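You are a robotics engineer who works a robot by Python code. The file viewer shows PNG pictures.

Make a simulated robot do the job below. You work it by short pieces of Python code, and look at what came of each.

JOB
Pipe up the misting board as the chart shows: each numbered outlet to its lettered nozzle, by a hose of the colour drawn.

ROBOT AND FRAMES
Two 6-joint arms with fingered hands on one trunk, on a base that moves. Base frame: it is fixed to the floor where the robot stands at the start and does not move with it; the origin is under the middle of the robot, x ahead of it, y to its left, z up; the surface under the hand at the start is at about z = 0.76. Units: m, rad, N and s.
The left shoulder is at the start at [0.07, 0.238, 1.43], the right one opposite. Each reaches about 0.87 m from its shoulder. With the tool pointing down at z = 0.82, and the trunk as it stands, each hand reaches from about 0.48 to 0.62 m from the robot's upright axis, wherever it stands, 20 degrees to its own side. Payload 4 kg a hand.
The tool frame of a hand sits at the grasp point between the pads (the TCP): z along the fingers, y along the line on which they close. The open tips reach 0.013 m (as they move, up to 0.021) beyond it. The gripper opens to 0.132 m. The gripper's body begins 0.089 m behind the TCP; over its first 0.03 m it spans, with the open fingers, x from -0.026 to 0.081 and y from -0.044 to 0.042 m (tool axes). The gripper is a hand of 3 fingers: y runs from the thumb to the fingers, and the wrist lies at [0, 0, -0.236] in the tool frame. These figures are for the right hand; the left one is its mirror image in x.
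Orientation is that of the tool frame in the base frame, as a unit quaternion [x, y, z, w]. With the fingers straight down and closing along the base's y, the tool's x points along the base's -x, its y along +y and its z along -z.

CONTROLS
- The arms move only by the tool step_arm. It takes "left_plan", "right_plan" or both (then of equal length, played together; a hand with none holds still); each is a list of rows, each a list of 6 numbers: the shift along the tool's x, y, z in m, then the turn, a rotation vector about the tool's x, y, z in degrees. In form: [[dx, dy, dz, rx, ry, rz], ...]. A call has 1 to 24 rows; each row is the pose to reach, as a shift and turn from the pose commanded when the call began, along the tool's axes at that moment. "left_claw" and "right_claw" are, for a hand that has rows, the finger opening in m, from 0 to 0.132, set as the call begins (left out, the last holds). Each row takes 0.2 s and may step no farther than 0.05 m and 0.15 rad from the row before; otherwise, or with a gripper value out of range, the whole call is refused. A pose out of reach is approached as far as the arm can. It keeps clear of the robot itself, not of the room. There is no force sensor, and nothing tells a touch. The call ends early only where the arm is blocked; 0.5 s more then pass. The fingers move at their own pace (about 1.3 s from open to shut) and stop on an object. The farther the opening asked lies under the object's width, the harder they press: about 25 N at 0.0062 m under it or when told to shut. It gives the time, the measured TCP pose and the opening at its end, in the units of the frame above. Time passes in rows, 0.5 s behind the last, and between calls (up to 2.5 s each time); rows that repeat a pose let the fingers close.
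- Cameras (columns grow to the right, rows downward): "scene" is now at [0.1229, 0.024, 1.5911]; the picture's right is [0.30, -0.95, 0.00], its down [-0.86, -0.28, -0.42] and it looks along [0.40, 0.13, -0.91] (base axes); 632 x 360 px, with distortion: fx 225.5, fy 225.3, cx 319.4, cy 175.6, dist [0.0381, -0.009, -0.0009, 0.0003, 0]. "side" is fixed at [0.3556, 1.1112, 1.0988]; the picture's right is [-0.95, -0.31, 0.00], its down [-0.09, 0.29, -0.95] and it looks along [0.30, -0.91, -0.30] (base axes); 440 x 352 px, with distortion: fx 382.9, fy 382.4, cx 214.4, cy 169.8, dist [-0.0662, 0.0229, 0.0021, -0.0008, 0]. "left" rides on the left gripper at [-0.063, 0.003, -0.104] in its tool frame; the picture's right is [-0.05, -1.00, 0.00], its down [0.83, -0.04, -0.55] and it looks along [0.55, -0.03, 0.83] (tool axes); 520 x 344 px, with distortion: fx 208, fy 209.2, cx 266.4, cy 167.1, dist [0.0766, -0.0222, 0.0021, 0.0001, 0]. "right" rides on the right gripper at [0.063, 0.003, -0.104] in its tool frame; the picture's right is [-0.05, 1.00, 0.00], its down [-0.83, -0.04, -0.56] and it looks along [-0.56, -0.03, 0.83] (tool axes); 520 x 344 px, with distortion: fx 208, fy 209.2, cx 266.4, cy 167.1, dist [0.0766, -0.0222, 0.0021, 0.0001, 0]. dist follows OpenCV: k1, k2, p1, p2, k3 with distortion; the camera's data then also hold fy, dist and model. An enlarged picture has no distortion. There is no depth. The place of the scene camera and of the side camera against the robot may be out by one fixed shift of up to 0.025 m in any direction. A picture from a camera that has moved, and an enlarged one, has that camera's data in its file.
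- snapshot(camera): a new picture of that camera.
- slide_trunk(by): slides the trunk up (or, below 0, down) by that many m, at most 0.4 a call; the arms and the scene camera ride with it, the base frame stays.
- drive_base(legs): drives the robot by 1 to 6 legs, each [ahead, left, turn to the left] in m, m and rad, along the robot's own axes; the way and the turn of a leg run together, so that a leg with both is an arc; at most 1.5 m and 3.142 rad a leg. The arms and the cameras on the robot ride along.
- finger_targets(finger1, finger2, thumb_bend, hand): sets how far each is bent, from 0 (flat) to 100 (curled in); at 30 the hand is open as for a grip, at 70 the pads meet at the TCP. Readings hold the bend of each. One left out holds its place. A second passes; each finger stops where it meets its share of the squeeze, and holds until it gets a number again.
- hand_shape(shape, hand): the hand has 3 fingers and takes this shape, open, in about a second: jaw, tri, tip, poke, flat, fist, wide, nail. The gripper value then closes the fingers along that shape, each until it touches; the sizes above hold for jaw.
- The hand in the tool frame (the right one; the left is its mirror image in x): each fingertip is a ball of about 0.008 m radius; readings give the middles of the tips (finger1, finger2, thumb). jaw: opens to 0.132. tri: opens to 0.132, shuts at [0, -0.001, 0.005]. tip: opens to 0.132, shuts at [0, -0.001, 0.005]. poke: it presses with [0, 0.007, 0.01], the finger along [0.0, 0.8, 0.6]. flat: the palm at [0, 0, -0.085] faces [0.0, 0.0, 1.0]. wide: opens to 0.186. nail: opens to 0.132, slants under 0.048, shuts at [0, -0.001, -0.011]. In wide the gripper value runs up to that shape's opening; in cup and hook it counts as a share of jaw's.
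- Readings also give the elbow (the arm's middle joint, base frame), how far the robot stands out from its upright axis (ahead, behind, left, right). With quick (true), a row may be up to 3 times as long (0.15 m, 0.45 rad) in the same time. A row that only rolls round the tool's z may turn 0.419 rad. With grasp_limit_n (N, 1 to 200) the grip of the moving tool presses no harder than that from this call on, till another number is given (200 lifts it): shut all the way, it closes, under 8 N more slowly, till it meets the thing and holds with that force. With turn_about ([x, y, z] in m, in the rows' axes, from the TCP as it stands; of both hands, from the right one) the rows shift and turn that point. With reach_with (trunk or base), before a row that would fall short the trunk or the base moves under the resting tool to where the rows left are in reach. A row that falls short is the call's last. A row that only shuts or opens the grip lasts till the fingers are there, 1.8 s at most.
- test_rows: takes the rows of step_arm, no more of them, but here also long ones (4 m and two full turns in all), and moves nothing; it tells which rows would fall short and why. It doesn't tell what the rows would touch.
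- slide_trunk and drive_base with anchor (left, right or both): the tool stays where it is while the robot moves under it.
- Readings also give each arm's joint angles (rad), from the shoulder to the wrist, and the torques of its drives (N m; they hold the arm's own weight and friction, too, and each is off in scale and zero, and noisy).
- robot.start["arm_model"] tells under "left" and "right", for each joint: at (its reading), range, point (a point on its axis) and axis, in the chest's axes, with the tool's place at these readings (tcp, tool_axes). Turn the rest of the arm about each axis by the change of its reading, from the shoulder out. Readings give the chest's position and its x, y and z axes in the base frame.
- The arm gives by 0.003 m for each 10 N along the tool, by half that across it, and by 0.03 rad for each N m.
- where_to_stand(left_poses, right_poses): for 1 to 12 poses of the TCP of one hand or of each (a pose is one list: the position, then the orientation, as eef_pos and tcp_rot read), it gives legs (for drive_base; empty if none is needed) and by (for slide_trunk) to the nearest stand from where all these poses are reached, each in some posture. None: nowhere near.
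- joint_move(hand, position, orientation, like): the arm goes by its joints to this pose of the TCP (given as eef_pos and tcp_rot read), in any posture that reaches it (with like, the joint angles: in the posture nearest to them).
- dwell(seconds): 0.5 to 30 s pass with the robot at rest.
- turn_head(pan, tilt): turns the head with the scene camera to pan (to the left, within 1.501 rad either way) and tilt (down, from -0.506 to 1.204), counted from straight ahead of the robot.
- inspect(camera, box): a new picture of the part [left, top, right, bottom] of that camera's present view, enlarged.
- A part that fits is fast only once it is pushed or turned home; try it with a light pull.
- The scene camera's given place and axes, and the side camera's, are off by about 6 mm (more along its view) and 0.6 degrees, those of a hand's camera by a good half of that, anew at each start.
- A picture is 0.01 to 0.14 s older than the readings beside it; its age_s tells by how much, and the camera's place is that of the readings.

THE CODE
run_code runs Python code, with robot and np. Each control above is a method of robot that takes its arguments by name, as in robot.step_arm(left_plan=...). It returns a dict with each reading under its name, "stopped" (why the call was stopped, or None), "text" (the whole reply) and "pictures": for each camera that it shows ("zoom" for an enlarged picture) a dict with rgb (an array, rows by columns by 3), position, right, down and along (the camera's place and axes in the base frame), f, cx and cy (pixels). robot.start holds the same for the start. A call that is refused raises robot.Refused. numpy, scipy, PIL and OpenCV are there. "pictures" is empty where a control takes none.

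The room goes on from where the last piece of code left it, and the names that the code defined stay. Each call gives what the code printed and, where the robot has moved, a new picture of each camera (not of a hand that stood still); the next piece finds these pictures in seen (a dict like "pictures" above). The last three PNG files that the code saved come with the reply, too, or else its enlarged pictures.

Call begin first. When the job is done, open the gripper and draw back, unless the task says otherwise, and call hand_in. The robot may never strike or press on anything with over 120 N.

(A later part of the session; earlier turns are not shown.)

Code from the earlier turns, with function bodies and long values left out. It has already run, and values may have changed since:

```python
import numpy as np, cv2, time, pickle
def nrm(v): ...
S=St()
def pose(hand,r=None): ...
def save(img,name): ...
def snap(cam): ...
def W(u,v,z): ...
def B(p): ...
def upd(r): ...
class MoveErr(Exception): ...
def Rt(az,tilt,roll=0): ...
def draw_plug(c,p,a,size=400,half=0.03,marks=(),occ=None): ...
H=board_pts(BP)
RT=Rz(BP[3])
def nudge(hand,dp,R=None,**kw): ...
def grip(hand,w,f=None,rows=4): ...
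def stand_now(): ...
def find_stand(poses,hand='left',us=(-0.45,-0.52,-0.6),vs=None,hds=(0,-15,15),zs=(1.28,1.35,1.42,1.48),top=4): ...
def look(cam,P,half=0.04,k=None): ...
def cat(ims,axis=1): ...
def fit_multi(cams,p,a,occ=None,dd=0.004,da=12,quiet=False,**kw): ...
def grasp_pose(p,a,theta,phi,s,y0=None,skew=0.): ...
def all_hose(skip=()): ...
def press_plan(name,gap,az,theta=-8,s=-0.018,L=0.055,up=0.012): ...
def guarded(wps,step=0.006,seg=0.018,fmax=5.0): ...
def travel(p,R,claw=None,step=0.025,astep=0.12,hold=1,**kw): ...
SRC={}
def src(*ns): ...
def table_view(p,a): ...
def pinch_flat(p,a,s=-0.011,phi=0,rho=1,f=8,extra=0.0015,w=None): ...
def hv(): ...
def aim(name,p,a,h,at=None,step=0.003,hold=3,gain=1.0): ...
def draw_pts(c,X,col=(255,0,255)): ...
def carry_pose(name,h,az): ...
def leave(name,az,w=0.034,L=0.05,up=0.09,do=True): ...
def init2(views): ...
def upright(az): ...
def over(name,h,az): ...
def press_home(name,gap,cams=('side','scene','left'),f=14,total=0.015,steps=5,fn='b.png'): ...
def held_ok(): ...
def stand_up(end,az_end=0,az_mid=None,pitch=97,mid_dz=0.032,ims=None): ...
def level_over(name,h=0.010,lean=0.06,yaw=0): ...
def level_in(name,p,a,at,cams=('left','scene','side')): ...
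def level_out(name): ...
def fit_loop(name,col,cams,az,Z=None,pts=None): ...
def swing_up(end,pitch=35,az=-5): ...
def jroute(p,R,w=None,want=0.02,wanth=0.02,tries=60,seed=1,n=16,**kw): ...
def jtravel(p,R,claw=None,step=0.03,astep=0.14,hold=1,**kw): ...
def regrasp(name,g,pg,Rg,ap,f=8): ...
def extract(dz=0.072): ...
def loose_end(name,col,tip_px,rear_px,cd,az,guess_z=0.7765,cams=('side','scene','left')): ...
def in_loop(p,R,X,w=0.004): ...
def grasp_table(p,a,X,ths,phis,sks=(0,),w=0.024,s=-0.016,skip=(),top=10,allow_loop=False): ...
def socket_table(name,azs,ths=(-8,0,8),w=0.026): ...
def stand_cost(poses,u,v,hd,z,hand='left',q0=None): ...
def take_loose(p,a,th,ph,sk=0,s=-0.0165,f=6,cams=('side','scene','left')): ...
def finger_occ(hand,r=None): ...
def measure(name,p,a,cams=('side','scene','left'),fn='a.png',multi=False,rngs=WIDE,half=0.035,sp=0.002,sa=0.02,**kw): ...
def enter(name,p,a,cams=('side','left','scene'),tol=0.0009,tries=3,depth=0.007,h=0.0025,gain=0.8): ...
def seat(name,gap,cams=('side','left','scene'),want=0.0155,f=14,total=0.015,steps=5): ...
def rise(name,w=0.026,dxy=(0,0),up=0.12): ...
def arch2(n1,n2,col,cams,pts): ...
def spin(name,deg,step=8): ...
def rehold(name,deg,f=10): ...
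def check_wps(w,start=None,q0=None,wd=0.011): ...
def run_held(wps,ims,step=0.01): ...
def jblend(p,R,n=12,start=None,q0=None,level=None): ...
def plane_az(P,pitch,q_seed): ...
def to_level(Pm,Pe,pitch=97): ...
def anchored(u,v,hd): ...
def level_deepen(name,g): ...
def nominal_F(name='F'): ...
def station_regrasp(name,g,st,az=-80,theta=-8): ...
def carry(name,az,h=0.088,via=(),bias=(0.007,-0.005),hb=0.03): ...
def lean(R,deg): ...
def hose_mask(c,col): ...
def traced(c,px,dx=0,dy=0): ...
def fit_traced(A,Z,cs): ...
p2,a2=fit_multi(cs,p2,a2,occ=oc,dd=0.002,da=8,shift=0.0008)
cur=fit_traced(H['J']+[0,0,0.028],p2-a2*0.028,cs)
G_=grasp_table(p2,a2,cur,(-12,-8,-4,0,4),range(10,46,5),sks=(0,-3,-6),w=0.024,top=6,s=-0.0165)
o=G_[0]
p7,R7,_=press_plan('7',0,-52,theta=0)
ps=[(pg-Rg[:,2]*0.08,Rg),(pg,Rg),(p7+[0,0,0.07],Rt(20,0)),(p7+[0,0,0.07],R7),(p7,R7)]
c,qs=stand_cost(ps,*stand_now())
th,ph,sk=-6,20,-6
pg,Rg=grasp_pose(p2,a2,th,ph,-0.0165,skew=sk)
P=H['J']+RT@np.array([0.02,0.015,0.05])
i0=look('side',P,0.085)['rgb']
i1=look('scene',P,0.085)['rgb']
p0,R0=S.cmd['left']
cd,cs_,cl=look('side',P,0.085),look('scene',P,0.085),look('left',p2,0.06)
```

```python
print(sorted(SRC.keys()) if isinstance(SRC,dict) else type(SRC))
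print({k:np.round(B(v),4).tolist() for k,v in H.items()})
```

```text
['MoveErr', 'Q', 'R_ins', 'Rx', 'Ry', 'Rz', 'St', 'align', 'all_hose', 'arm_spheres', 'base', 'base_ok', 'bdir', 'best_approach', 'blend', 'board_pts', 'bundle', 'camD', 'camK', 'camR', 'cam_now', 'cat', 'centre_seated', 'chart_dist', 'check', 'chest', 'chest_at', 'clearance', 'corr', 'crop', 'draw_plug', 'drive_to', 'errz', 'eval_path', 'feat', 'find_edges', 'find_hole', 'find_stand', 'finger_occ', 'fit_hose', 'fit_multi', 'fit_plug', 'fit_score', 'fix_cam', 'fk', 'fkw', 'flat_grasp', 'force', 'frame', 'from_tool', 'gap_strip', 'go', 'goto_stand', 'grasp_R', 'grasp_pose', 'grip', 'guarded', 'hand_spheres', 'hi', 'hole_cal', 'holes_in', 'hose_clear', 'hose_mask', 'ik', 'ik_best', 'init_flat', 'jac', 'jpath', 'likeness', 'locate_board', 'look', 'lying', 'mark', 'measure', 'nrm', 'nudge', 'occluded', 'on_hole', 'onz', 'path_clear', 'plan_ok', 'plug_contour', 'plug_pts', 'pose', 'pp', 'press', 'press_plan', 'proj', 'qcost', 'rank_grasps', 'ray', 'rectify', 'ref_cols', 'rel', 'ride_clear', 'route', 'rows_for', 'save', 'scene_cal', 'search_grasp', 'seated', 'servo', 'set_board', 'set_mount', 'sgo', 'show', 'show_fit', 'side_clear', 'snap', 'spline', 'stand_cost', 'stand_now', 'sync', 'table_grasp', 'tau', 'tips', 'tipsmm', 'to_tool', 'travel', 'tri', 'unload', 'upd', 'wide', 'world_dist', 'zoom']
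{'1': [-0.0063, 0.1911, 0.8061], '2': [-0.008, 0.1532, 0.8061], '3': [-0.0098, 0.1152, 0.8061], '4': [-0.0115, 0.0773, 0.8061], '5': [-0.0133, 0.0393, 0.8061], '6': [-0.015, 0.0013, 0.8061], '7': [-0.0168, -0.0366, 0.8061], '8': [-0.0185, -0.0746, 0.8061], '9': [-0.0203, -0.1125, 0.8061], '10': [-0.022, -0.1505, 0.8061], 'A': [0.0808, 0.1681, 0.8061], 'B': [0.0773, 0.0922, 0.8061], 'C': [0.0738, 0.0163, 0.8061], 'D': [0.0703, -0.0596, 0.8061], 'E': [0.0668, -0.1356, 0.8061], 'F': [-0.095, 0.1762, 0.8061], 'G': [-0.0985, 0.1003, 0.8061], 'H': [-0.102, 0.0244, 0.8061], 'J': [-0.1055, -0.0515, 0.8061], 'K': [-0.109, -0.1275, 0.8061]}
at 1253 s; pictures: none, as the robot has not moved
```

```python
import inspect, types
fn=[k for k,v in globals().items() if isinstance(v,types.FunctionType)]
print(len(fn))
out=[]
for k in sorted(fn):
    try: out.append(k+str(inspect.signature(globals()[k])))
    except Exception as e: pass
import re
txt='\n'.join(re.sub(r'array\([^)]*\)','arr',o) for o in out)
print(txt[:7900])
```

```text
200
B(p)
Q(hand)
R_ins(al, az)
Rdown(az)
Rt(az, tilt, roll=0)
Rx(d)
Ry(d)
Rz(d)
W(u, v, z)
_finger_occ0(hand, r=None)
_hose_mask0(c, col)
_pc_full(c, p, a, PL={'pin': 0.014, 'rp': 0.00296, 'rb': 0.00692, 'lb': 0.022, 'lt': 0.028, 'rt': 0.00405, 'ch': 0.0024, 'rtip': 0.0015}, n=12)
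addview(cam, k=2.2)
aim(name, p, a, h, at=None, step=0.003, hold=3, gain=1.0)
air_grasp(p, a, theta, n, s=-0.0115, depth=0.0)
align(name, p, a, h, step=0.004, hold=3, gain=1.0, rot=1.0, yaw=0)
all_hose(skip=())
anchored(u, v, hd)
arch(n1, n2, col, cams, mid=None)
arch2(n1, n2, col, cams, pts)
arm_spheres(q, ch=None, hand='left')
around(c, P, r)
axis_info(p, a)
base()
base_ok(u, v, hd)
bdir(az)
best_approach(pg, Rg, hose, w=0.024, L=0.1, skip=())
blend(hand, g=0.6)
board_pts(b)
bundle(views, obs, b0, sp=0.0005, sr=0.0015, fixb=False)
camD(c)
camK(c)
camR(c)
cam_now(cam)
carry(name, az, h=0.088, via=(), bias=(0.007, -0.005), hb=0.03)
carry_pose(name, h, az)
cat(ims, axis=1)
centre_on(p, a, s, y0, x0=0.0, n=3, tol=0.0005)
centre_seated(name, gap, s=-0.018, y0=0.002, n=2, cams=('left',))
chart_dist(X)
check(hand, wps, step=0.05, astep=0.15)
check_board(fn=None)
check_wps(w, start=None, q0=None, wd=0.011)
chest(r=None)
chest_at(u, v, hd=0.0, z=1.4287)
clearance(p, R, w=0.024, skip=(), shape='jaw', hand='left', sp=None)
corr(c, d)
crop(c, P, size=400, half=0.03)
down_to_table(pg, Rg, extra=0.0012)
draw_plug(c, p, a, size=400, half=0.03, marks=(), occ=None)
draw_pts(c, X, col=(255, 0, 255))
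drive_to(u, v, hd=0.0, **kw)
enter(name, p, a, cams=('side', 'left', 'scene'), tol=0.0009, tries=3, depth=0.007, h=0.0025, gain=0.8)
errz()
eval_path(wps, w=None, start=None, q0=None, ch=None, skip=(), hskip=(), shape=None, extra=None, step=0.015, stop=True)
extract(dz=0.072)
feat(c)
find_edges(c, P, N, K, rng, F0, sig=0.9)
find_hole(c, P, search=0.006, r0=0.0035)
find_stand(poses, hand='left', us=(-0.45, -0.52, -0.6), vs=None, hds=(0, -15, 15), zs=(1.28, 1.35, 1.42, 1.48), top=4)
finger_occ(hand, r=None)
fit_hose(cams, col, pts, L=0.232, n=24, occ=None)
fit_loop(name, col, cams, az, Z=None, pts=None)
fit_multi(cams, p, a, occ=None, dd=0.004, da=12, quiet=False, **kw)
fit_plug(cams, p, a, occ=None, zfix=None, rngs=(0.003, 0.003, 0.002, 0.002, 0.0012, 0.0012, 0.0008, 0.0006, 0.0006), extra=None, quiet=False, shift=0.0006)
fit_score(p, a)
fit_traced(A, Z, cs)
fix_cam(c, hand)
fk(hand, q, pts=False)
fkw(hand, q, ch=None)
flat_grasp(p, a, phi=8, rho=4, s=-0.0135, low_h=0.0088)
force(t0)
frame(z, y)
from_tool(pl, al, hand='left')
gap_strip(name, w=260, c=None)
go(hand, wps, step=0.03, astep=0.12, claw=None, hold=0, verbose=True, force=False, **kw)
goto_stand(st, minc=0.015)
grab(p, a, Rg, s=-0.0155, y0=0.002, f=5, w=None, fn='a.png', check=True)
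grasp_R(a, theta, n)
grasp_pose(p, a, theta, phi, s, y0=None, skew=0.0)
grasp_table(p, a, X, ths, phis, sks=(0,), w=0.024, s=-0.016, skip=(), top=10, allow_loop=False)
grid_on(c, p, R, ax, rng1, rng2, st=0.01)
grip(hand, w, f=None, rows=4)
guarded(wps, step=0.006, seg=0.018, fmax=5.0)
hand_spheres(w=0.024, hand='left', shape='jaw')
held_ok()
hi(cam, box=None, k=3)
hole_cal(c, d0=None, sp=0.012, sr=0.012, searches=(0.006, 0.003), names=None, thr=0.5, quiet=False)
holes_in(c, H, search=0.006, thr=0.4, names=None)
hose_clear(p, R, pts, w=0.024, hand='left', sp=None)
hose_mask(c, col)
hv()
ik(hand, p, R, q0=None, ch=None)
ik_best(hand, p, R, q0=None, ch=None)
in_loop(p, R, X, w=0.004)
inhand(p, a, cams=('left',), name='a.png', hand='left', half=0.03, **kw)
init2(views)
init_flat(c, tip, rear, z)
ins_near(name, h, R0, pl, al, yaw=0)
ins_pose(name, h, az=-85, pl=None, al=None)
jac(hand='left')
jblend(p, R, n=12, start=None, q0=None, level=None)
jpath(hand, p, R, n=12, start=None, q0=None, ch=None, straight=True)
jroute(p, R, w=None, want=0.02, wanth=0.02, tries=60, seed=1, n=16, **kw)
jtravel(p, R, claw=None, step=0.03, astep=0.14, hold=1, **kw)
lean(R, deg)
least_squares(fun, x0, jac='2-point', bounds=(-inf, inf), method='trf', ftol=1e-08, xtol=1e-08, gtol=1e-08, x_scale=None, loss='linear', f_scale=1.0, diff_step=None, tr_solver=None, tr_options=None, jac_sparsity=None, max_nfev=None, verbose=0, args=(), kwargs=None, callback=None, workers=None)
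leave(name, az, w=0.034, L=0.05, up=0.09, do=True)
level_deepen(name, g)
level_in(name, p, a, at, cams=('left', 'scene', 'side'))
level_out(name)
level_over(name, h=0.01, lean=0.06, yaw=0)
likeness(pr, ref)
locate_board(cams, b0, search=(0.008, 0.003), thr=0.6)
look(cam, P, half=0.04, k=None)
loose_end(name, col, tip_px, rear_px, cd, az, guess_z=0.7765, cams=('side', 'scene', 'left'))
lying(c, tip, rear, cams=('left', 'side'), fn=None, extra_cams=())
mark(c, Ps, col=(0, 255, 255))
measure(name, p, a, cams=('side', 'scene', 'left'), fn='a.png', multi=False, rngs=(0.004, 0.003, 0.003, 0.002, 0.002, 0.0012, 0.0012, 0.0008, 0.0006, 0.0006), half=0.035, sp=0.002, sa=0.02, **kw)
nominal_F(name='F')
nrm(v)
nudge(hand, dp, R=None, **kw)
occluded(c, P, occ)
on_hole(c, name, search=0.003, thr=0.5)
onz(c, uv, z)
over(name, h, az)
path_clear(wps, w=None, hand='left', skip=(), hskip=(), shape='jaw')
pinch_flat(p, a, s=-0.011, phi=0, rho=1, f=8, extra=0.0015, w=None)
pitch_up(az1, dz=0.06, pitch=90, n=10, dp=(0, 0, 0))
plan_ok(hand, ps, q=None, ch=None)
plane_az(P, pitch, q_seed)
plug_contour(c, p, a, PL={'pin': 0.014, 'rp': 0.00296, 'rb': 0.00692, 'lb': 0.022, 'lt': 0.028, 'rt': 0.00405, 'ch': 0.0024, 'rtip': 0.0015}, n=12)
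plug_contour_raw(c, p, a, PL={'pin': 0.014, 'rp': 0.00296, 'rb': 0.00692, 'lb': 0.022, 'lt': 0.028, 'rt': 0.00405, 'ch': 0.0024, 'rtip': 0.0015}, n=12)
plug_pts(p, a)
pose(hand, r=None)
pp(c, P)
press(name, total, steps, fmax=24, show_=True, stop_drop=None)
press_home(name, gap, cams=('side', 'scene', 'left'), f=14, total=0.015, steps=5, fn='b.png')
press_plan(name, gap, az, theta=-8, s=-0.018, L=0.055, up=0.012)
proj(c, P)
qcost(q, e)
rank_grasps(p, a, cands, hose, w=0.024, top=8)
ray(c, uv)
rectify(c, P, half, res, ax=None)
ref_cols(c, p, a, occ)
regrasp(name, g, pg, Rg, ap, f=8)
rehold(name, deg, f=10)
rel(p0, R0, poses)
relying(p, a, cams=('left', 'side'), extra_cams=(), multi=False)
ride_clear(st, n=8)
rise(name, w=0.026, dxy=(0, 0), up=0.12)
route(goal, w=None, want=0.012, wanth=0.01, tries=40, seed=0, **kw)
rows_for(p0, R0, wps, step=0.03, astep=0.12)
run_held(wps, ims, step=0.01)
save(img, name)
scene_cal(quiet=False)
search_grasp(p, a, thetas, s_of, w=0.022, skews=(0,), hose=None, top=12, skip=(), back=0.04, dphi=15)
seat(name, gap, cams=('side', 'left', 'scene'), want=0.0155, f=14, total=0.015, steps=5)
seated(name, gap0=0.003, cams=('side', 'scene', 'left'), fn='a.png', quiet=False)
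servo(hand, p, R, tol=0.0007, n=4, verbose=True, **kw)
set_board(b)
set_mount(hand, views)
settle(p, R, n=2, tol=0.0007, hand='left')
sgo(wps, minc=0.003, minh=-0.002, hand='left', hskip=(), skip=(), **kw)
show(items, name='a.png', size=500, half=0.04)
show_fit(p, a, name='a.png', size=500, half=0.03, occ=None, marks=())
side_clear(p, R, w)
snap(cam)
socket_table(name, azs, ths=(-8, 0, 8), w=0.026)
spin(name, deg, step=8)
spline(pts, n=40)
src(*ns)
stand_cost(poses, u, v, hd, z, hand='left', q0=None)
stand_grasp(P, theta, az, s=-0.018, y0=None)
stand_now()
stand_up(end, az_end=0, az_mid=None, pitch=97, mid_dz=0.032, ims=None)
station_regrasp(name, g, st, az=-80, theta=-8)
sv(i, uv, off=0)
swing_up(end, pitch=35, az=-5)
sync(hand=None)
table_grasp(p, a, theta=80, rho=7, s=-0.0145, zt=0.76, low_h=0.0085)
table_view(p, a)
take_loose(p, a, th, ph, sk=0, s=-0.0165, f=6, cams=('side', 'scene', 'left'))
tau()
tips(hand='left')
tips_overlay(c, P, size=500, half=0.03)
tipsmm()
to_level(Pm, Pe, pitch=97)
to_tool(p, a, hand='left')
traced(c, px, dx=0, dy=0)
travel(p, R, claw=None, step=0.025, astep=0.12, hold=1, **kw)
tri(obs)
trunk_to(z, **kw)
unload(extra=0.0)
upd(r)
upright(az)
walk(co)
wide(cam, box=None, k=2.2)
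world_dist(X, skip=())
at 1253 s; pictures: none, as the robot has not moved
```

```python
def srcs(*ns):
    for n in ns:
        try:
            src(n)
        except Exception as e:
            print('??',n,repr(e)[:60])
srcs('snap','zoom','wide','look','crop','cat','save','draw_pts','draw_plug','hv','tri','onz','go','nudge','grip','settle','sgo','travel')
```

```text
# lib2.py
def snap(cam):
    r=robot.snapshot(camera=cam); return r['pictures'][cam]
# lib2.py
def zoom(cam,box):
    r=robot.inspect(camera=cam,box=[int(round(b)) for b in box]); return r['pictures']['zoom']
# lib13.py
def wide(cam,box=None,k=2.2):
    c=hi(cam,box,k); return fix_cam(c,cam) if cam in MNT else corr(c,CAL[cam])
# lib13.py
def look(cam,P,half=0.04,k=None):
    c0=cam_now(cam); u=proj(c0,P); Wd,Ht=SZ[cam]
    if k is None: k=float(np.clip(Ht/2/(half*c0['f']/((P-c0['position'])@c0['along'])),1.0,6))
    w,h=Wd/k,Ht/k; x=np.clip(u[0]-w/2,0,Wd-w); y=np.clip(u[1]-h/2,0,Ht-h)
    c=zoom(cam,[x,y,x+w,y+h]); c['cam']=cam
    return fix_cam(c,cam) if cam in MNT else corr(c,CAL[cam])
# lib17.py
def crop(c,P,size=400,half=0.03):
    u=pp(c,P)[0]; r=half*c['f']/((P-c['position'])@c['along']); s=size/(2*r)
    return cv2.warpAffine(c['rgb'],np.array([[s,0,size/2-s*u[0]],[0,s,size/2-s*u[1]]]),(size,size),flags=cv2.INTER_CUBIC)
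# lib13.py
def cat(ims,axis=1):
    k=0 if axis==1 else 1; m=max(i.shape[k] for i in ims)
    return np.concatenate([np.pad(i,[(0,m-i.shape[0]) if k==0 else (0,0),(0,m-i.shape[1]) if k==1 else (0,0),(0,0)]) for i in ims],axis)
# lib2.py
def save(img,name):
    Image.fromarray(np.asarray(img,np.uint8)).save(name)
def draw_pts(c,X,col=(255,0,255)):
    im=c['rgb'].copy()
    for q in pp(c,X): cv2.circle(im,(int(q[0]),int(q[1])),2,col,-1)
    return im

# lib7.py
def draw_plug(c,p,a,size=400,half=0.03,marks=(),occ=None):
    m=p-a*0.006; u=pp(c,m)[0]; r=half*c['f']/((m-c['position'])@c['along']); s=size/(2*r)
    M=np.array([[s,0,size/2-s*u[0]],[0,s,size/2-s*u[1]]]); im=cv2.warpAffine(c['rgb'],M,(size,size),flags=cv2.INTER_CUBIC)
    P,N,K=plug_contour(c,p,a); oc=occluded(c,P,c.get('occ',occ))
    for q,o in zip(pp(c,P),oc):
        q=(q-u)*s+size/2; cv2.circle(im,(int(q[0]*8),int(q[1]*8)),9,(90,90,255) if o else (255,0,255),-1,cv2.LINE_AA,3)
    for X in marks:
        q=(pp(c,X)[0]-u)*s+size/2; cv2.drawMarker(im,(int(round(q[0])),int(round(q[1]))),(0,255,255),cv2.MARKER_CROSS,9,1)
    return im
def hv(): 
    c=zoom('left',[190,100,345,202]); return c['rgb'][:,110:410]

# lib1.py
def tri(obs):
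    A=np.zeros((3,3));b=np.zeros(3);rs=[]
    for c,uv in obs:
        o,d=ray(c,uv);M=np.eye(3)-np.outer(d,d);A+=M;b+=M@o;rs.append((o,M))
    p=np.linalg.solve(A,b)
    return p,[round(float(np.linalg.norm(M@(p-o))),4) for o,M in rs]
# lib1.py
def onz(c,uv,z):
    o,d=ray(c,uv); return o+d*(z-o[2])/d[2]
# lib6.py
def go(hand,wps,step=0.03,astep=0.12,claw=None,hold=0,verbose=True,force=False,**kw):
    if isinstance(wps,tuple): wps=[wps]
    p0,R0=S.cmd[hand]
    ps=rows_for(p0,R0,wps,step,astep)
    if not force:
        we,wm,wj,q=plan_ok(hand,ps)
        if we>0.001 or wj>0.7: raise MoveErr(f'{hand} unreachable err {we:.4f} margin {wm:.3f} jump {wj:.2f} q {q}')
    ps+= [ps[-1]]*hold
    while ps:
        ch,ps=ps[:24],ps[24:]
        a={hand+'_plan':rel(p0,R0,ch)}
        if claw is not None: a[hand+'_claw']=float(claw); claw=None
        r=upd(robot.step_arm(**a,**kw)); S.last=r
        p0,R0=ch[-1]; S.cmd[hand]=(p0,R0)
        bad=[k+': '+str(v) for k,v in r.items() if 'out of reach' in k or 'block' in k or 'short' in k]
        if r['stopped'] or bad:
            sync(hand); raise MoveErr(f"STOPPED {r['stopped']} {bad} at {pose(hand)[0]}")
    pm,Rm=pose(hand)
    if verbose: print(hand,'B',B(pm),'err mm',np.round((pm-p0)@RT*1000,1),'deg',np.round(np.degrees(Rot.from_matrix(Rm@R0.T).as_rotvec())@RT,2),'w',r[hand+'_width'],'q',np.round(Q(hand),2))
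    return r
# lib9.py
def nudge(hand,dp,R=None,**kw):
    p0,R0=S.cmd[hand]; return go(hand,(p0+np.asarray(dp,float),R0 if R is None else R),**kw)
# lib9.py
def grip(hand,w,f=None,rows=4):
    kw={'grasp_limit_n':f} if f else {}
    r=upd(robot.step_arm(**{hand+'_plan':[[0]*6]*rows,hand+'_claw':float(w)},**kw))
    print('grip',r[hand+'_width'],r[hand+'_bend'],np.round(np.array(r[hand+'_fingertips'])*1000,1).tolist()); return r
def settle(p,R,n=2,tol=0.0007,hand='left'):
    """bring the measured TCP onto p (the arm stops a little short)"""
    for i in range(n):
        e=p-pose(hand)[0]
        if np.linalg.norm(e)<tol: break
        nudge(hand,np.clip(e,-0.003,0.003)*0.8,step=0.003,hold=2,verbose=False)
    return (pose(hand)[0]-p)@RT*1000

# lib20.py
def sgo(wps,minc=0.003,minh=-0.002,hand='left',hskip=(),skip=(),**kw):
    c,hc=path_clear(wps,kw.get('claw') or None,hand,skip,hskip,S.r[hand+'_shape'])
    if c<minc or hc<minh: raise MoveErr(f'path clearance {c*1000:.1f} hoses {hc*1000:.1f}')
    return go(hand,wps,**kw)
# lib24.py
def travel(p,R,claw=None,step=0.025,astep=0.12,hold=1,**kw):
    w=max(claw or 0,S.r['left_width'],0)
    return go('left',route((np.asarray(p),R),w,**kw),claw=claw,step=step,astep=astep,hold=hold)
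at 1253 s; pictures: none, as the robot has not moved
```

```python
P=W(-0.06,-0.03,0.80)
cd=look('side',P,0.09); cs_=look('scene',P,0.09); cl=look('left',P,0.07)
save(cd['rgb'],'a.png'); save(cs_['rgb'],'b.png'); save(cl['rgb'],'c.png')
print(B(pose('left')[0]), pose('left')[1].T@RT)
```

```text
[-0.1152 -0.0359  0.8735] [[-0.7934 -0.3939 -0.464 ]
 [-0.3227  0.9186 -0.2281]
 [ 0.5161 -0.0313 -0.856 ]]
at 1253 s; pictures: a.png, b.png, c.png
```

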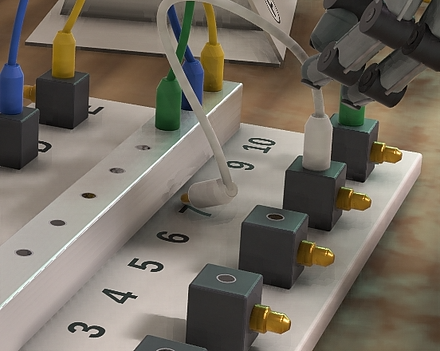

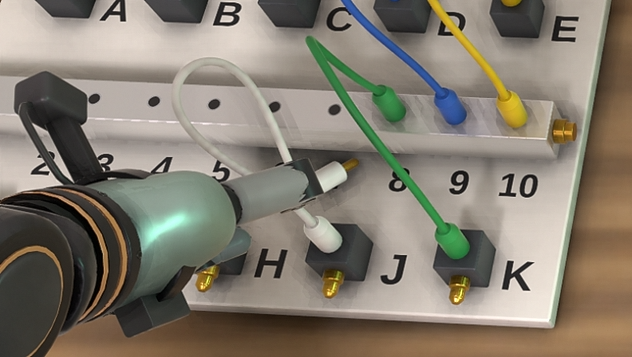

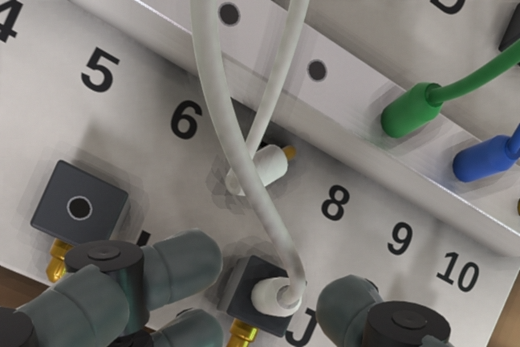

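```python
p0,R0=S.cmd['left']
nudge('left',-R0[:,2]*0.05-RT[:,0]*0.01,step=0.008,hold=2)
P=W(-0.06,-0.03,0.83)
cd=look('side',P,0.085); cs_=look('scene',P,0.085); cl=look('left',P,0.08)
save(cd['rgb'],'a.png'); save(cs_['rgb'],'b.png'); save(cl['rgb'],'c.png')
```

```text
left B [-0.1506 -0.0345  0.9158] err mm [-1.6  0.  -0. ] deg [-0.23  0.09 -0.  ] w 0.0235 q [-0.5   0.73  0.    2.16  0.44 -1.01  2.4 ]
at 1255 s; pictures: scene, left, side, a.png, b.png, c.png
```

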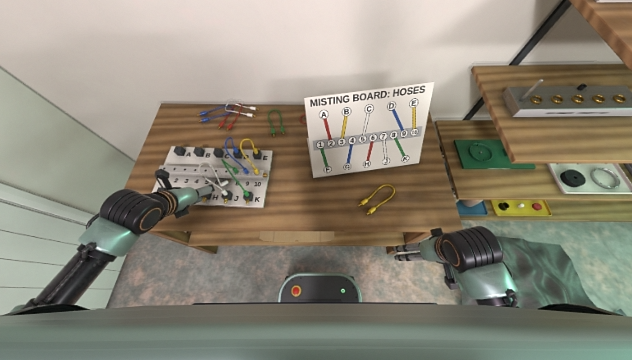

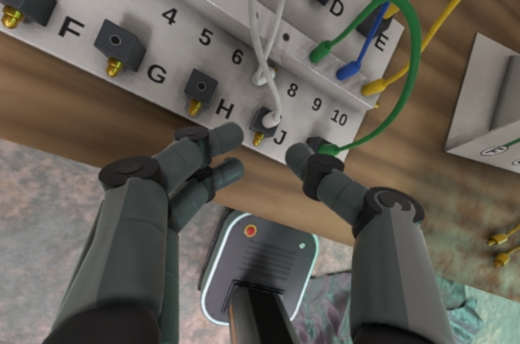

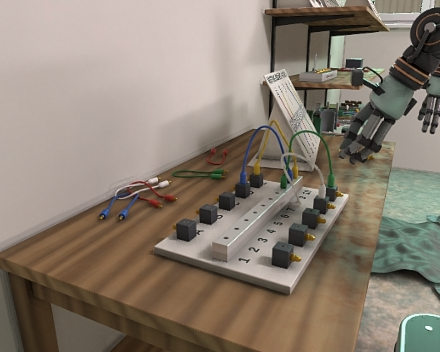

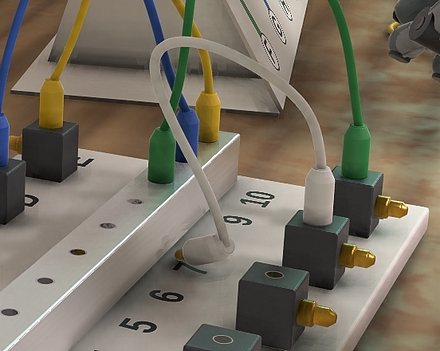

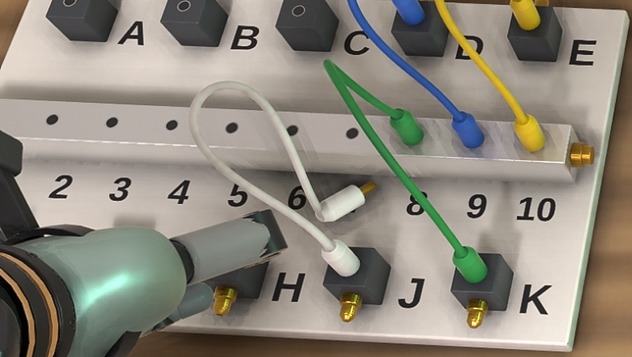

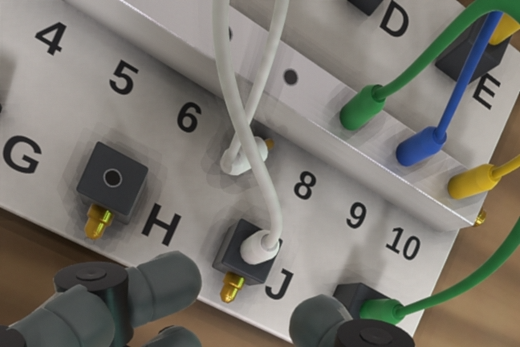

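```python
p,a=init2([(cd,(176,255),(231,250)),(cs_,(374,185),(321,215))])
print(B(p),a@RT)
oc=finger_occ('left'); cs=[look(k,p-a*0.006,0.03) for k in('side','scene','left')]
p,a=fit_multi(cs,p,a,occ=oc,dd=0.002,da=8,shift=0.0008)
im=cat([draw_plug(c_,p,a,400,occ=oc) for c_ in S.fc])
A=H['J']+[0,0,0.028]; Z=p-a*0.028
t1=traced(cd,[(321,168),(316,138),(297,103),(262,72),(215,48),(178,42),(158,55),(157,85),(172,127),(197,182),(228,246)])
t2=traced(cs_,[(330,247),(305,224),(265,196),(228,166),(200,130),(196,103),(215,86),(243,90),(270,110),(298,160),(320,213)])
X=fit_traced(A,Z,[t1,t2]); HOSES['cur']=X
save(cat([im,cat([draw_pts(cd,X),draw_pts(cs_,X)])],0),'a.png')
print(np.round(B(X),3).tolist()); print(B(p),a@RT,B(Z))
```

```text
[-0.0484 -0.0375  0.783 ] [ 0.7577 -0.497  -0.4229]
score 8.41 plug B [-0.0483 -0.0377  0.7834] axis [ 0.737 -0.51  -0.443] inl [(41, 62), (65, 68), (45, 68)] shift [[0.4, 0.2], [-0.5, -0.5]]
[[-0.106, -0.052, 0.834], [-0.099, -0.04, 0.862], [-0.087, -0.02, 0.883], [-0.069, -0.001, 0.899], [-0.04, 0.002, 0.9], [-0.033, -0.012, 0.875], [-0.043, -0.02, 0.847], [-0.057, -0.022, 0.819]]
[[-0.106, -0.052, 0.834], [-0.105, -0.05, 0.839], [-0.104, -0.049, 0.844], [-0.103, -0.047, 0.849], [-0.101, -0.045, 0.853], [-0.1, -0.042, 0.858], [-0.099, -0.04, 0.862], [-0.097, -0.037, 0.866], [-0.095, -0.033, 0.87], [-0.093, -0.03, 0.873], [-0.092, -0.027, 0.877], [-0.089, -0.023, 0.88], [-0.087, -0.02, 0.883], [-0.085, -0.016, 0.886], [-0.082, -0.013, 0.889], [-0.079, -0.01, 0.892], [-0.076, -0.006, 0.895], [-0.073, -0.003, 0.897], [-0.069, -0.001, 0.899], [-0.065, 0.001, 0.902], [-0.06, 0.003, 0.903], [-0.055, 0.004, 0.904], [-0.05, 0.004, 0.904], [-0.045, 0.004, 0.903], [-0.04, 0.002, 0.9], [-0.037, -0.0, 0.897], [-0.034, -0.003, 0.893], [-0.033, -0.005, 0.889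], [-0.032, -0.008, 0.884], [-0.032, -0.01, 0.88], [-0.033, -0.012, 0.875], [-0.034, -0.014, 0.87], [-0.035, -0.015, 0.865], [-0.037, -0.017, 0.861], [-0.039, -0.018, 0.856], [-0.041, -0.019, 0.851], [-0.043, -0.02, 0.847], [-0.045, -0.02, 0.842], [-0.047, -0.021, 0.837], [-0.05, -0.021, 0.833], [-0.052, -0.021, 0.828], [-0.054, -0.022, 0.823], [-0.057, -0.022, 0.819], [-0.059, -0.023, 0.814], [-0.062, -0.023, 0.81], [-0.064, -0.023, 0.805], [-0.066, -0.023, 0.8], [-0.069, -0.023, 0.796]]
[-0.0483 -0.0377  0.7834] [ 0.7368 -0.5105 -0.4434] [-0.069  -0.0234  0.7958]
at 1255 s; pictures: a.png
```

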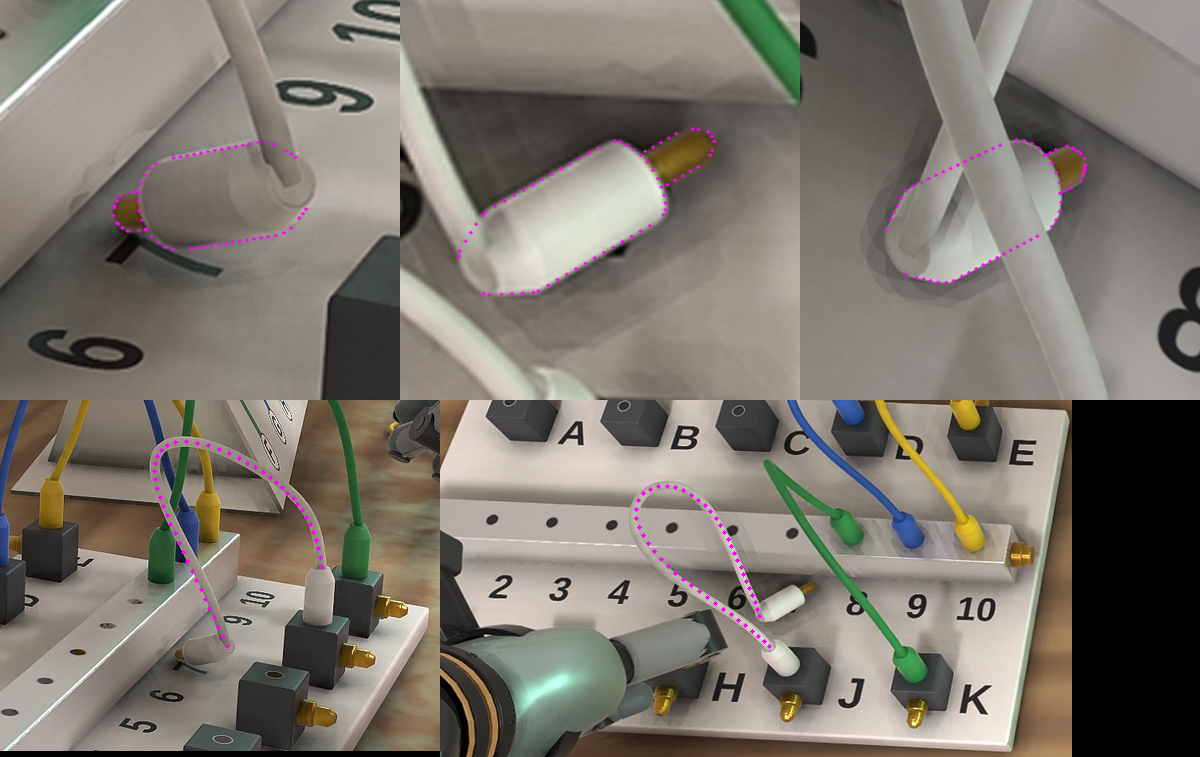

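```python
travel(W(-0.16,0.10,0.98),lean(Rt(-30,0),20))
for sh in('tri','tip','nail'):
    r=upd(robot.hand_shape(shape=sh,hand='left')); print(sh,r['left_bend'],np.round(np.array(r['left_fingertips'])*1000,1).tolist())
    for w in(0.03,0.012,0.0):
        grip('left',w,f=5,rows=8)
    c=snap('left'); save(c['rgb'],{'tri':'a','tip':'b','nail':'c'}[sh]+'.png')
r=upd(robot.hand_shape(shape='jaw',hand='left')); grip('left',0.0,f=5,rows=10); grip('left',0.024,rows=5)
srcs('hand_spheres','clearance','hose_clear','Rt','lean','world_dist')
```

```text
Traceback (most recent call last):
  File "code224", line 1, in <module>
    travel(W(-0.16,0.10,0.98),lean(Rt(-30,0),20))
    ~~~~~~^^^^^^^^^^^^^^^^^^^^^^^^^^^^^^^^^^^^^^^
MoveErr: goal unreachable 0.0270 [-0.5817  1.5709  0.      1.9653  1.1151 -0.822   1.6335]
at 1255 s; pictures: none, as the robot has not moved
```

```python
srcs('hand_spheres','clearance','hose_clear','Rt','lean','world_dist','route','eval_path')
p0,R0=S.cmd['left']
try:
    travel(W(-0.16,0.04,0.97),R0)
except MoveErr as e: print(e)
```

```text
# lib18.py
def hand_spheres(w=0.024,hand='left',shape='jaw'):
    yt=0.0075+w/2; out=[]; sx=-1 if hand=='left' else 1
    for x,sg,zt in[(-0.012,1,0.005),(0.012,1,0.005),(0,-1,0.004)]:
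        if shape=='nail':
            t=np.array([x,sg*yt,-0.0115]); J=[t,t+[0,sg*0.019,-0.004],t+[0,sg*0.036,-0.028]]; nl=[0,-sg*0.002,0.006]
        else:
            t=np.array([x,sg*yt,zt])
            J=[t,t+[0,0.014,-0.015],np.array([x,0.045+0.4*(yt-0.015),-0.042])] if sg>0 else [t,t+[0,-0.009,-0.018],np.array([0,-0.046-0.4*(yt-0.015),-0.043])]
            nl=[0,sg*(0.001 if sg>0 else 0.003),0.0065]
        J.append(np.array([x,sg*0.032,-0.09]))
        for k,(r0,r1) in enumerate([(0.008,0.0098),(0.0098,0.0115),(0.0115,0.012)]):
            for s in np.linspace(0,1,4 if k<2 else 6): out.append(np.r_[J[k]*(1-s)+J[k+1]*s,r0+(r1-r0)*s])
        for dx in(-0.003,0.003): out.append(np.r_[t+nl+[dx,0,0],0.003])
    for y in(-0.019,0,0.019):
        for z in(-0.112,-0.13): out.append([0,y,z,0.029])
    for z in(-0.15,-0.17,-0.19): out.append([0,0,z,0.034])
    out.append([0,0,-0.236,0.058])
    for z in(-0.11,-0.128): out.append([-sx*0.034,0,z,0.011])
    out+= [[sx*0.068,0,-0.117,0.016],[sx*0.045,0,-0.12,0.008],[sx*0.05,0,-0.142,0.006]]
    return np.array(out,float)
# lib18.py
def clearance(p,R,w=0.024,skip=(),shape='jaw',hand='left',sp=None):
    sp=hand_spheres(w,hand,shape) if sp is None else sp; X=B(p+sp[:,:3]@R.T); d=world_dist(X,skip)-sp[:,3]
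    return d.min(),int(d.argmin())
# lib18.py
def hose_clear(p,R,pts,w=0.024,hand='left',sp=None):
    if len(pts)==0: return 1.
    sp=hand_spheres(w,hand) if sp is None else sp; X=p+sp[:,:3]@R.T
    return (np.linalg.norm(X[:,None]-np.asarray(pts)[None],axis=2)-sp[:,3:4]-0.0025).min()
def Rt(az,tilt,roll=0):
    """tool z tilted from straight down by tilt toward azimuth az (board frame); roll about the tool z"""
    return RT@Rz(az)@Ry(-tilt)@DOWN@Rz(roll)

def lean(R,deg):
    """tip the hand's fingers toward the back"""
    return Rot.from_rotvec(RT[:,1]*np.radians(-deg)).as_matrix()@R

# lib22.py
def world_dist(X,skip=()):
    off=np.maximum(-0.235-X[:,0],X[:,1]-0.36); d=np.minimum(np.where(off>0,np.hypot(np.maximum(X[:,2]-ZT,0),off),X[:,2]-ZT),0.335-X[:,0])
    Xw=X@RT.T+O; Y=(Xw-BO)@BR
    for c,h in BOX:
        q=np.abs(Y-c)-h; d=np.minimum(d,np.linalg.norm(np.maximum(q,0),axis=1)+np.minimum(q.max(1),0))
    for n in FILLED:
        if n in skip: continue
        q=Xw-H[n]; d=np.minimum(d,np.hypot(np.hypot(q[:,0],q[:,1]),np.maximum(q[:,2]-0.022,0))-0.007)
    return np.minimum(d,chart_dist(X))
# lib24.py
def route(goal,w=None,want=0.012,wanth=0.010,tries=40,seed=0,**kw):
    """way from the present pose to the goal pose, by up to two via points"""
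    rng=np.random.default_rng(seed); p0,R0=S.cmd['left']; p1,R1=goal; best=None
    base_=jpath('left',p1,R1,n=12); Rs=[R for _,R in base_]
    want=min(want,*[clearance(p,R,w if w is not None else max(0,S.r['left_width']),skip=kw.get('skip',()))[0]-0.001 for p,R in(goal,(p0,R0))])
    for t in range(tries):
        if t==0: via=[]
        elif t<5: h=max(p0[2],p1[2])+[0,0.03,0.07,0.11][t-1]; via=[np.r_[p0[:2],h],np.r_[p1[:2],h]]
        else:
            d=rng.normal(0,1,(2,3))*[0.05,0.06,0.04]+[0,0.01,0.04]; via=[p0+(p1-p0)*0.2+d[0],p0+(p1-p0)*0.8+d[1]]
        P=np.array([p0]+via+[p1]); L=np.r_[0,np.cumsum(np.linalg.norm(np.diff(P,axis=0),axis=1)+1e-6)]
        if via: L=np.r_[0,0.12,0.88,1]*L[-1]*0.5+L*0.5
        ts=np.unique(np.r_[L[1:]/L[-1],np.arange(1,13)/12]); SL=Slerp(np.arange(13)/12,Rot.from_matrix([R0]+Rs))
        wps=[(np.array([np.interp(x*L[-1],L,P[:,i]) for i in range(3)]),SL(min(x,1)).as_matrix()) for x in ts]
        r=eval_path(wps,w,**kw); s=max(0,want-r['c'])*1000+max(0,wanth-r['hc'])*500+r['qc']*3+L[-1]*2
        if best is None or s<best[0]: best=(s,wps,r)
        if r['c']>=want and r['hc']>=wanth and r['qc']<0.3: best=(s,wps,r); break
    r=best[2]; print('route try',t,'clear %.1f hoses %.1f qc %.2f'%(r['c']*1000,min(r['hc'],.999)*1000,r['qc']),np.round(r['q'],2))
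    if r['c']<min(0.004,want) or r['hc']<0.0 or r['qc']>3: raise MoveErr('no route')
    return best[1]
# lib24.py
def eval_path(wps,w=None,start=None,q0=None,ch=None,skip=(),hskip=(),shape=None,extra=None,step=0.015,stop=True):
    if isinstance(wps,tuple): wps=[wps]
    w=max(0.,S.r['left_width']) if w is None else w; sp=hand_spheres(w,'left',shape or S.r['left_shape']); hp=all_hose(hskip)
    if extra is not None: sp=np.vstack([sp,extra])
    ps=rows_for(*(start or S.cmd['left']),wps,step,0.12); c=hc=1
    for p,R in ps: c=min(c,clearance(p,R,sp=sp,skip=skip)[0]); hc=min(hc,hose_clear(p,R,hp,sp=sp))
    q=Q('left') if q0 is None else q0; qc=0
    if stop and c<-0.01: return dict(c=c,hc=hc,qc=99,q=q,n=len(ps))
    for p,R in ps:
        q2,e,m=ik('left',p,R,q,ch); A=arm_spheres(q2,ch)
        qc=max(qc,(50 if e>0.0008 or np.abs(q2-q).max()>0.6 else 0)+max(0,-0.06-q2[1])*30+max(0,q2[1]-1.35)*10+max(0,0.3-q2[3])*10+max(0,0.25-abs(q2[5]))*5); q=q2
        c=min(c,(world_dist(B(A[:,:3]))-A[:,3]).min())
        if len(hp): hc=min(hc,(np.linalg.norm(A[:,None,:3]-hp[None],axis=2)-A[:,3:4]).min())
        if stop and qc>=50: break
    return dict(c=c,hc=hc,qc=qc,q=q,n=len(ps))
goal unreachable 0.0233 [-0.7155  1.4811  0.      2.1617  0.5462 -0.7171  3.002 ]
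at 1255 s; pictures: none, as the robot has not moved
```

```python
p0,R0=S.cmd['left']
g=W(-0.17,0.03,0.90)
print(clearance(g,R0,0.132),hose_clear(g,R0,all_hose(),0.132))
travel(g,R0)
ims=[]
for sh in('tri','tip','nail'):
    r=upd(robot.hand_shape(shape=sh,hand='left')); print(sh,r['left_bend'],np.round(np.array(r['left_fingertips'])*1000,1).tolist())
    for w in(0.03,0.012,0.0):
        grip('left',w,f=5,rows=8)
    ims.append(hv())
r=upd(robot.hand_shape(shape='jaw',hand='left')); grip('left',0.0,f=5,rows=10); ims.append(hv()); grip('left',0.024,rows=5)
save(cat(ims),'a.png')
```

```text
(np.float64(0.07757240771242174), 47) 0.052647445052638464
route try 0 clear 77.9 hoses 53.3 qc 0.00 [-0.69  1.09  0.    2.05  0.52 -0.68  2.62]
left B [-0.1699  0.0308  0.8991] err mm [ 0.1  0.8 -0.9] deg [ 0.24 -0.25  0.02] w 0.0235 q [-0.7   1.09  0.    2.06  0.49 -0.68  2.65]
tri [33.0, 33.0, 33.0] [[-12.3, 69.7, 7.3], [11.5, 69.0, 7.6], [-0.6, -71.3, 4.9]]
grip 0.0299 [61.0, 61.0, 61.0] [[-11.6, 22.3, 5.0], [11.5, 23.6, 5.6], [0.1, -23.6, 4.0]]
grip 0.0121 [67.0, 66.0, 66.0] [[-11.6, 14.3, 5.2], [12.3, 14.4, 6.7], [0.0, -15.1, 3.7]]
grip 0.0 [72.0, 72.0, 70.0] [[-11.6, 4.4, 3.9], [12.0, 4.1, 5.8], [0.3, -5.0, 2.7]]
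tip [32.0, 33.0, 32.0] [[-12.5, 71.4, 6.8], [12.1, 69.3, 7.1], [-0.7, -69.6, 7.1]]
grip 0.0309 [61.0, 61.0, 60.0] [[-11.2, 23.4, 4.5], [11.7, 23.9, 5.8], [0.1, -23.8, 4.6]]
grip 0.0112 [66.0, 66.0, 67.0] [[-11.9, 14.1, 4.8], [11.3, 14.9, 5.0], [0.6, -14.6, 4.0]]
grip 0.0001 [71.0, 71.0, 70.0] [[-12.2, 4.8, 4.8], [11.9, 4.0, 4.9], [0.1, -4.4, 2.6]]
nail [34.0, 32.0, 33.0] [[-12.3, 65.7, 7.9], [11.7, 69.3, 6.8], [0.6, -70.1, 6.0]]
grip 0.0313 [66.0, 66.0, 50.0] [[-11.8, 22.6, -11.7], [12.5, 23.6, -11.2], [-0.3, -23.9, -12.1]]
grip 0.0118 [72.0, 72.0, 56.0] [[-11.8, 14.0, -11.4], [11.9, 14.3, -11.2], [0.5, -15.4, -12.2]]
grip 0.0 [77.0, 77.0, 88.0] [[-12.1, 2.4, -11.2], [12.5, 3.0, -11.9], [-0.2, -6.0, -12.8]]
grip 0.0 [72.0, 72.0, 70.0] [[-11.8, 2.9, 5.3], [11.9, 3.1, 4.5], [0.5, -6.1, 3.8]]
grip 0.0241 [63.0, 63.0, 63.0] [[-11.7, 19.7, 5.1], [11.9, 19.3, 4.5], [-0.3, -20.7, 3.9]]
at 1296 s; pictures: scene, left, side, a.png
```

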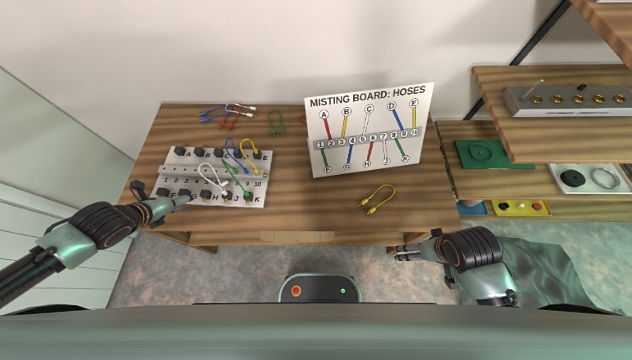

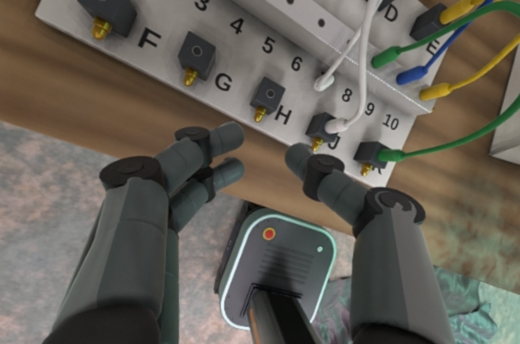

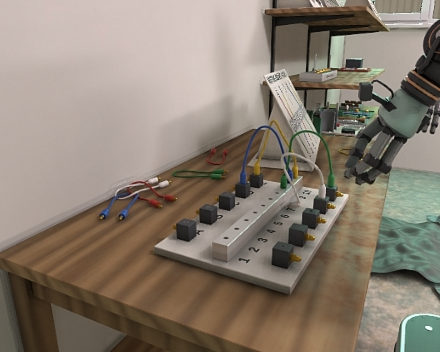

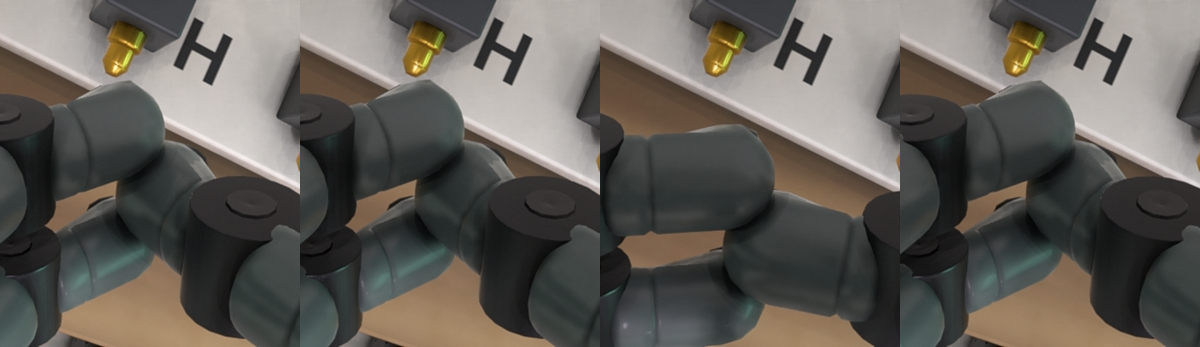

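```python
def along(X,d):
    Y=X[::-1]; s=np.r_[0,np.cumsum(np.linalg.norm(np.diff(Y,axis=0),axis=1))]
    f=lambda t:np.array([np.interp(t,s,Y[:,i]) for i in range(3)])
    return f(d),nrm(f(d+0.012)-f(d-0.012)),Y[s>d+0.025]
def hose_table(X,ds,azs,tilts,rolls,w=0.02,top=12,plug=None):
    sp=hand_spheres(w); oth=all_hose(('cur',)); out=[]
    for d in ds:
        m,t,rest=along(X,d)
        for az in azs:
            for ti in tilts:
                for ro in rolls:
                    R=Rt(az,ti,ro); pg=m-R@[0,0,0.0035]; tl=R.T@t; mz=np.degrees(np.arcsin(tl[2])); my=np.degrees(np.arcsin(tl[1]))
                    if abs(mz)>12 or abs(my)>22: continue
                    c=min(clearance(pg-R[:,2]*b,R,sp=sp)[0] for b in(0,0.015,0.03,0.05)); 
                    if c<0.001: continue
                    hc=min(hose_clear(pg-R[:,2]*b,R,rest,sp=sp) for b in(0,0.015,0.03,0.05)); ho=hose_clear(pg,R,oth,sp=sp)
                    out.append((min(c,0.005)*1000+min(hc,0.008)*500+min(ho,0.006)*300-abs(mz)*0.2-abs(my)*0.1-d*150,c,hc,ho,d,az,ti,ro,mz,my,pg,R))
    out.sort(key=lambda t:-t[0])
    for i,o in enumerate(out[:top]): print(i,'d %.3f az %d tilt %d roll %d mz %.0f my %.0f'%o[4:10],'clear %.1f own %.1f others %.1f'%(o[1]*1000,o[2]*1000,min(o[3],.099)*1000))
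    return out
T=hose_table(X,(0.022,0.026,0.03,0.035,0.04),range(-110,-25,10),(60,65,70,75,80,85),range(-30,31,10),top=20)
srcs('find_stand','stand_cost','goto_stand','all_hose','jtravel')
```

```text
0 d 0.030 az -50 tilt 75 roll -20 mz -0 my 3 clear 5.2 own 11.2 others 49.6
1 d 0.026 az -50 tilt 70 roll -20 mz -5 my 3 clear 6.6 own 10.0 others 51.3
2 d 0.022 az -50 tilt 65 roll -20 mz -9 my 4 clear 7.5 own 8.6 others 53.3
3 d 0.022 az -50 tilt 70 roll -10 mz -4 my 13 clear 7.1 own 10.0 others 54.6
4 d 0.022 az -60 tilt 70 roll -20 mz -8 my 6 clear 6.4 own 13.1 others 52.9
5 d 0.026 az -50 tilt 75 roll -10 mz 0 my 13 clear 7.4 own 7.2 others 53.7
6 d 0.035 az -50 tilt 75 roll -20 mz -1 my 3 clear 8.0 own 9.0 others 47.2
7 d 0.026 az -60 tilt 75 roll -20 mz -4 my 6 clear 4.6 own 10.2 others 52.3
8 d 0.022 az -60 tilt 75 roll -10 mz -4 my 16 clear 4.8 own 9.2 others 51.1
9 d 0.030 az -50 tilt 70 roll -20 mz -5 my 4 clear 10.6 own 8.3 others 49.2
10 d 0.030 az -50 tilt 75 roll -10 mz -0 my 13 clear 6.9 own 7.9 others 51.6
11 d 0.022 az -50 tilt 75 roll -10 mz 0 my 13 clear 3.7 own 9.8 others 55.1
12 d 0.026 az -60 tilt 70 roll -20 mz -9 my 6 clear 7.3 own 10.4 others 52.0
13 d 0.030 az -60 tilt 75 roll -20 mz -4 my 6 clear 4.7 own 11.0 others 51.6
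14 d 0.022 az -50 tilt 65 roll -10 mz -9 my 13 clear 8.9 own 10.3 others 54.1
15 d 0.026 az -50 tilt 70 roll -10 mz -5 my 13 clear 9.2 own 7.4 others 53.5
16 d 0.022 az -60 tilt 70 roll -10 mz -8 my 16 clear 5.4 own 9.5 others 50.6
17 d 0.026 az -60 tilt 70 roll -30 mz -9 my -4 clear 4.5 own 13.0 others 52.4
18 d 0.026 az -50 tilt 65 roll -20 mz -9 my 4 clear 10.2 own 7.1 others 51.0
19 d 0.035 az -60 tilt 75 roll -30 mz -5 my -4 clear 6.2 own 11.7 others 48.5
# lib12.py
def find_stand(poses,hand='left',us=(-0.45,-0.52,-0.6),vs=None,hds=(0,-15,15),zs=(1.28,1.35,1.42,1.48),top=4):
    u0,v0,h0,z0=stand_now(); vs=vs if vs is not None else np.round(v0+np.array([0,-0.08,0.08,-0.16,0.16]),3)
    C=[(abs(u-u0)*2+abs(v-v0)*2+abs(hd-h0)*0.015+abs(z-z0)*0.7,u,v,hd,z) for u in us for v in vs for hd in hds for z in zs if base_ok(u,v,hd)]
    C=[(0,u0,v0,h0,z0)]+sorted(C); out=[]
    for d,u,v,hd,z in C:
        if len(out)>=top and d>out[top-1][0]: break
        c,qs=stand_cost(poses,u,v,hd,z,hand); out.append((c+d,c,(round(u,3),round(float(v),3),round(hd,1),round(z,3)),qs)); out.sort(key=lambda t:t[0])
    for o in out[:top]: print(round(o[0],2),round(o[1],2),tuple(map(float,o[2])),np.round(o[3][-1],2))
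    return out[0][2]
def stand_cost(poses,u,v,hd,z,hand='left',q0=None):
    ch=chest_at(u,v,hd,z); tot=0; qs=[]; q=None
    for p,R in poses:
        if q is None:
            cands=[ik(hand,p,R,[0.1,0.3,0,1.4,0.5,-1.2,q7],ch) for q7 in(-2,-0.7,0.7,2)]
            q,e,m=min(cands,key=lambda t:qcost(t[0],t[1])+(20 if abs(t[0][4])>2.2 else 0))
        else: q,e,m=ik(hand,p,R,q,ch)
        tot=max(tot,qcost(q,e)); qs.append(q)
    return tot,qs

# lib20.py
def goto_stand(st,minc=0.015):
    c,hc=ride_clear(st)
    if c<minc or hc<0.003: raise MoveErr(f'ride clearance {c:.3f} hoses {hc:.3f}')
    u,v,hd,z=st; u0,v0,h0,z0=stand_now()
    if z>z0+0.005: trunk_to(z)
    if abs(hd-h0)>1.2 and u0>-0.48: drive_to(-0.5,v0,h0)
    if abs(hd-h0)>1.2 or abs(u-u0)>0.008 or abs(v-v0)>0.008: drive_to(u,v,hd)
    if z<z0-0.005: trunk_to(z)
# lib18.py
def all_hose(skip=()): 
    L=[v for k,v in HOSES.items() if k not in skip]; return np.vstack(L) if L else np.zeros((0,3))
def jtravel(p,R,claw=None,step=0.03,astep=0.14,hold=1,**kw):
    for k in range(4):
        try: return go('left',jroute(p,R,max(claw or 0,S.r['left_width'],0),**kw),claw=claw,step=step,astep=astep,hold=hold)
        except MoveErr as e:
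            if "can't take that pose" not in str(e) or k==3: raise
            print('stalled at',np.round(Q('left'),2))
at 1296 s; pictures: none, as the robot has not moved
```

```python
m,t,rest=along(X,0.025); Rg=Rt(-52,71,-18); pg=m-Rg@[0,0,0.0035]
print(B(m),Rg.T@t,clearance(pg,Rg,0.02))
pe=H['7']+[0,0,0.068]; Re=Rt(-52,82,0)
poses=[(pg-Rg[:,2]*0.06,Rg),(pg,Rg),(pe,Re),(pe-[0,0,0.015],Re)]
st=find_stand(poses,us=(-0.55,-0.62,-0.7),vs=(-0.2,-0.1,0,0.1,0.2),hds=(0,-20,-40),zs=(1.28,1.34,1.40),top=8)
print(stand_now())
```

```text
[-0.0573 -0.0223  0.8179] [-0.9917  0.104  -0.0753] (np.float64(0.010782766389368599), 15)
0.39 0.0 (-0.55, -0.2, 0.0, 1.4) [ 0.15  0.2   0.    0.8   1.98 -1.09 -0.61]
0.4 0.0 (-0.55, -0.2, 0.0, 1.34) [ 0.01  0.24  0.    1.19  1.9  -0.99 -0.34]
0.44 0.0 (-0.55, -0.2, 0.0, 1.28) [-0.07  0.29  0.    1.46  1.82 -0.93 -0.11]
0.54 0.0 (-0.62, -0.2, 0.0, 1.34) [ 0.27  0.2   0.    0.87  1.87 -1.04 -0.4 ]
0.58 0.0 (-0.62, -0.2, 0.0, 1.28) [ 0.17  0.24  0.    1.2   1.77 -0.98 -0.13]
0.74 0.0 (-0.7, -0.2, 0.0, 1.28) [ 0.51  0.19  0.    0.71  1.78 -1.05 -0.3 ]
0.75 0.15 (-0.55, -0.1, 0.0, 1.34) [-0.01  0.02  0.    1.26  1.67 -0.91 -0.3 ]
0.76 0.12 (-0.55, -0.1, 0.0, 1.28) [-0.08  0.03  0.    1.53  1.52 -0.9  -0.04]
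(np.float64(-0.5481698241291673), np.float64(-0.38076683228978836), np.float64(0.6029503117024637), np.float64(1.3782))
at 1296 s; pictures: none, as the robot has not moved
```

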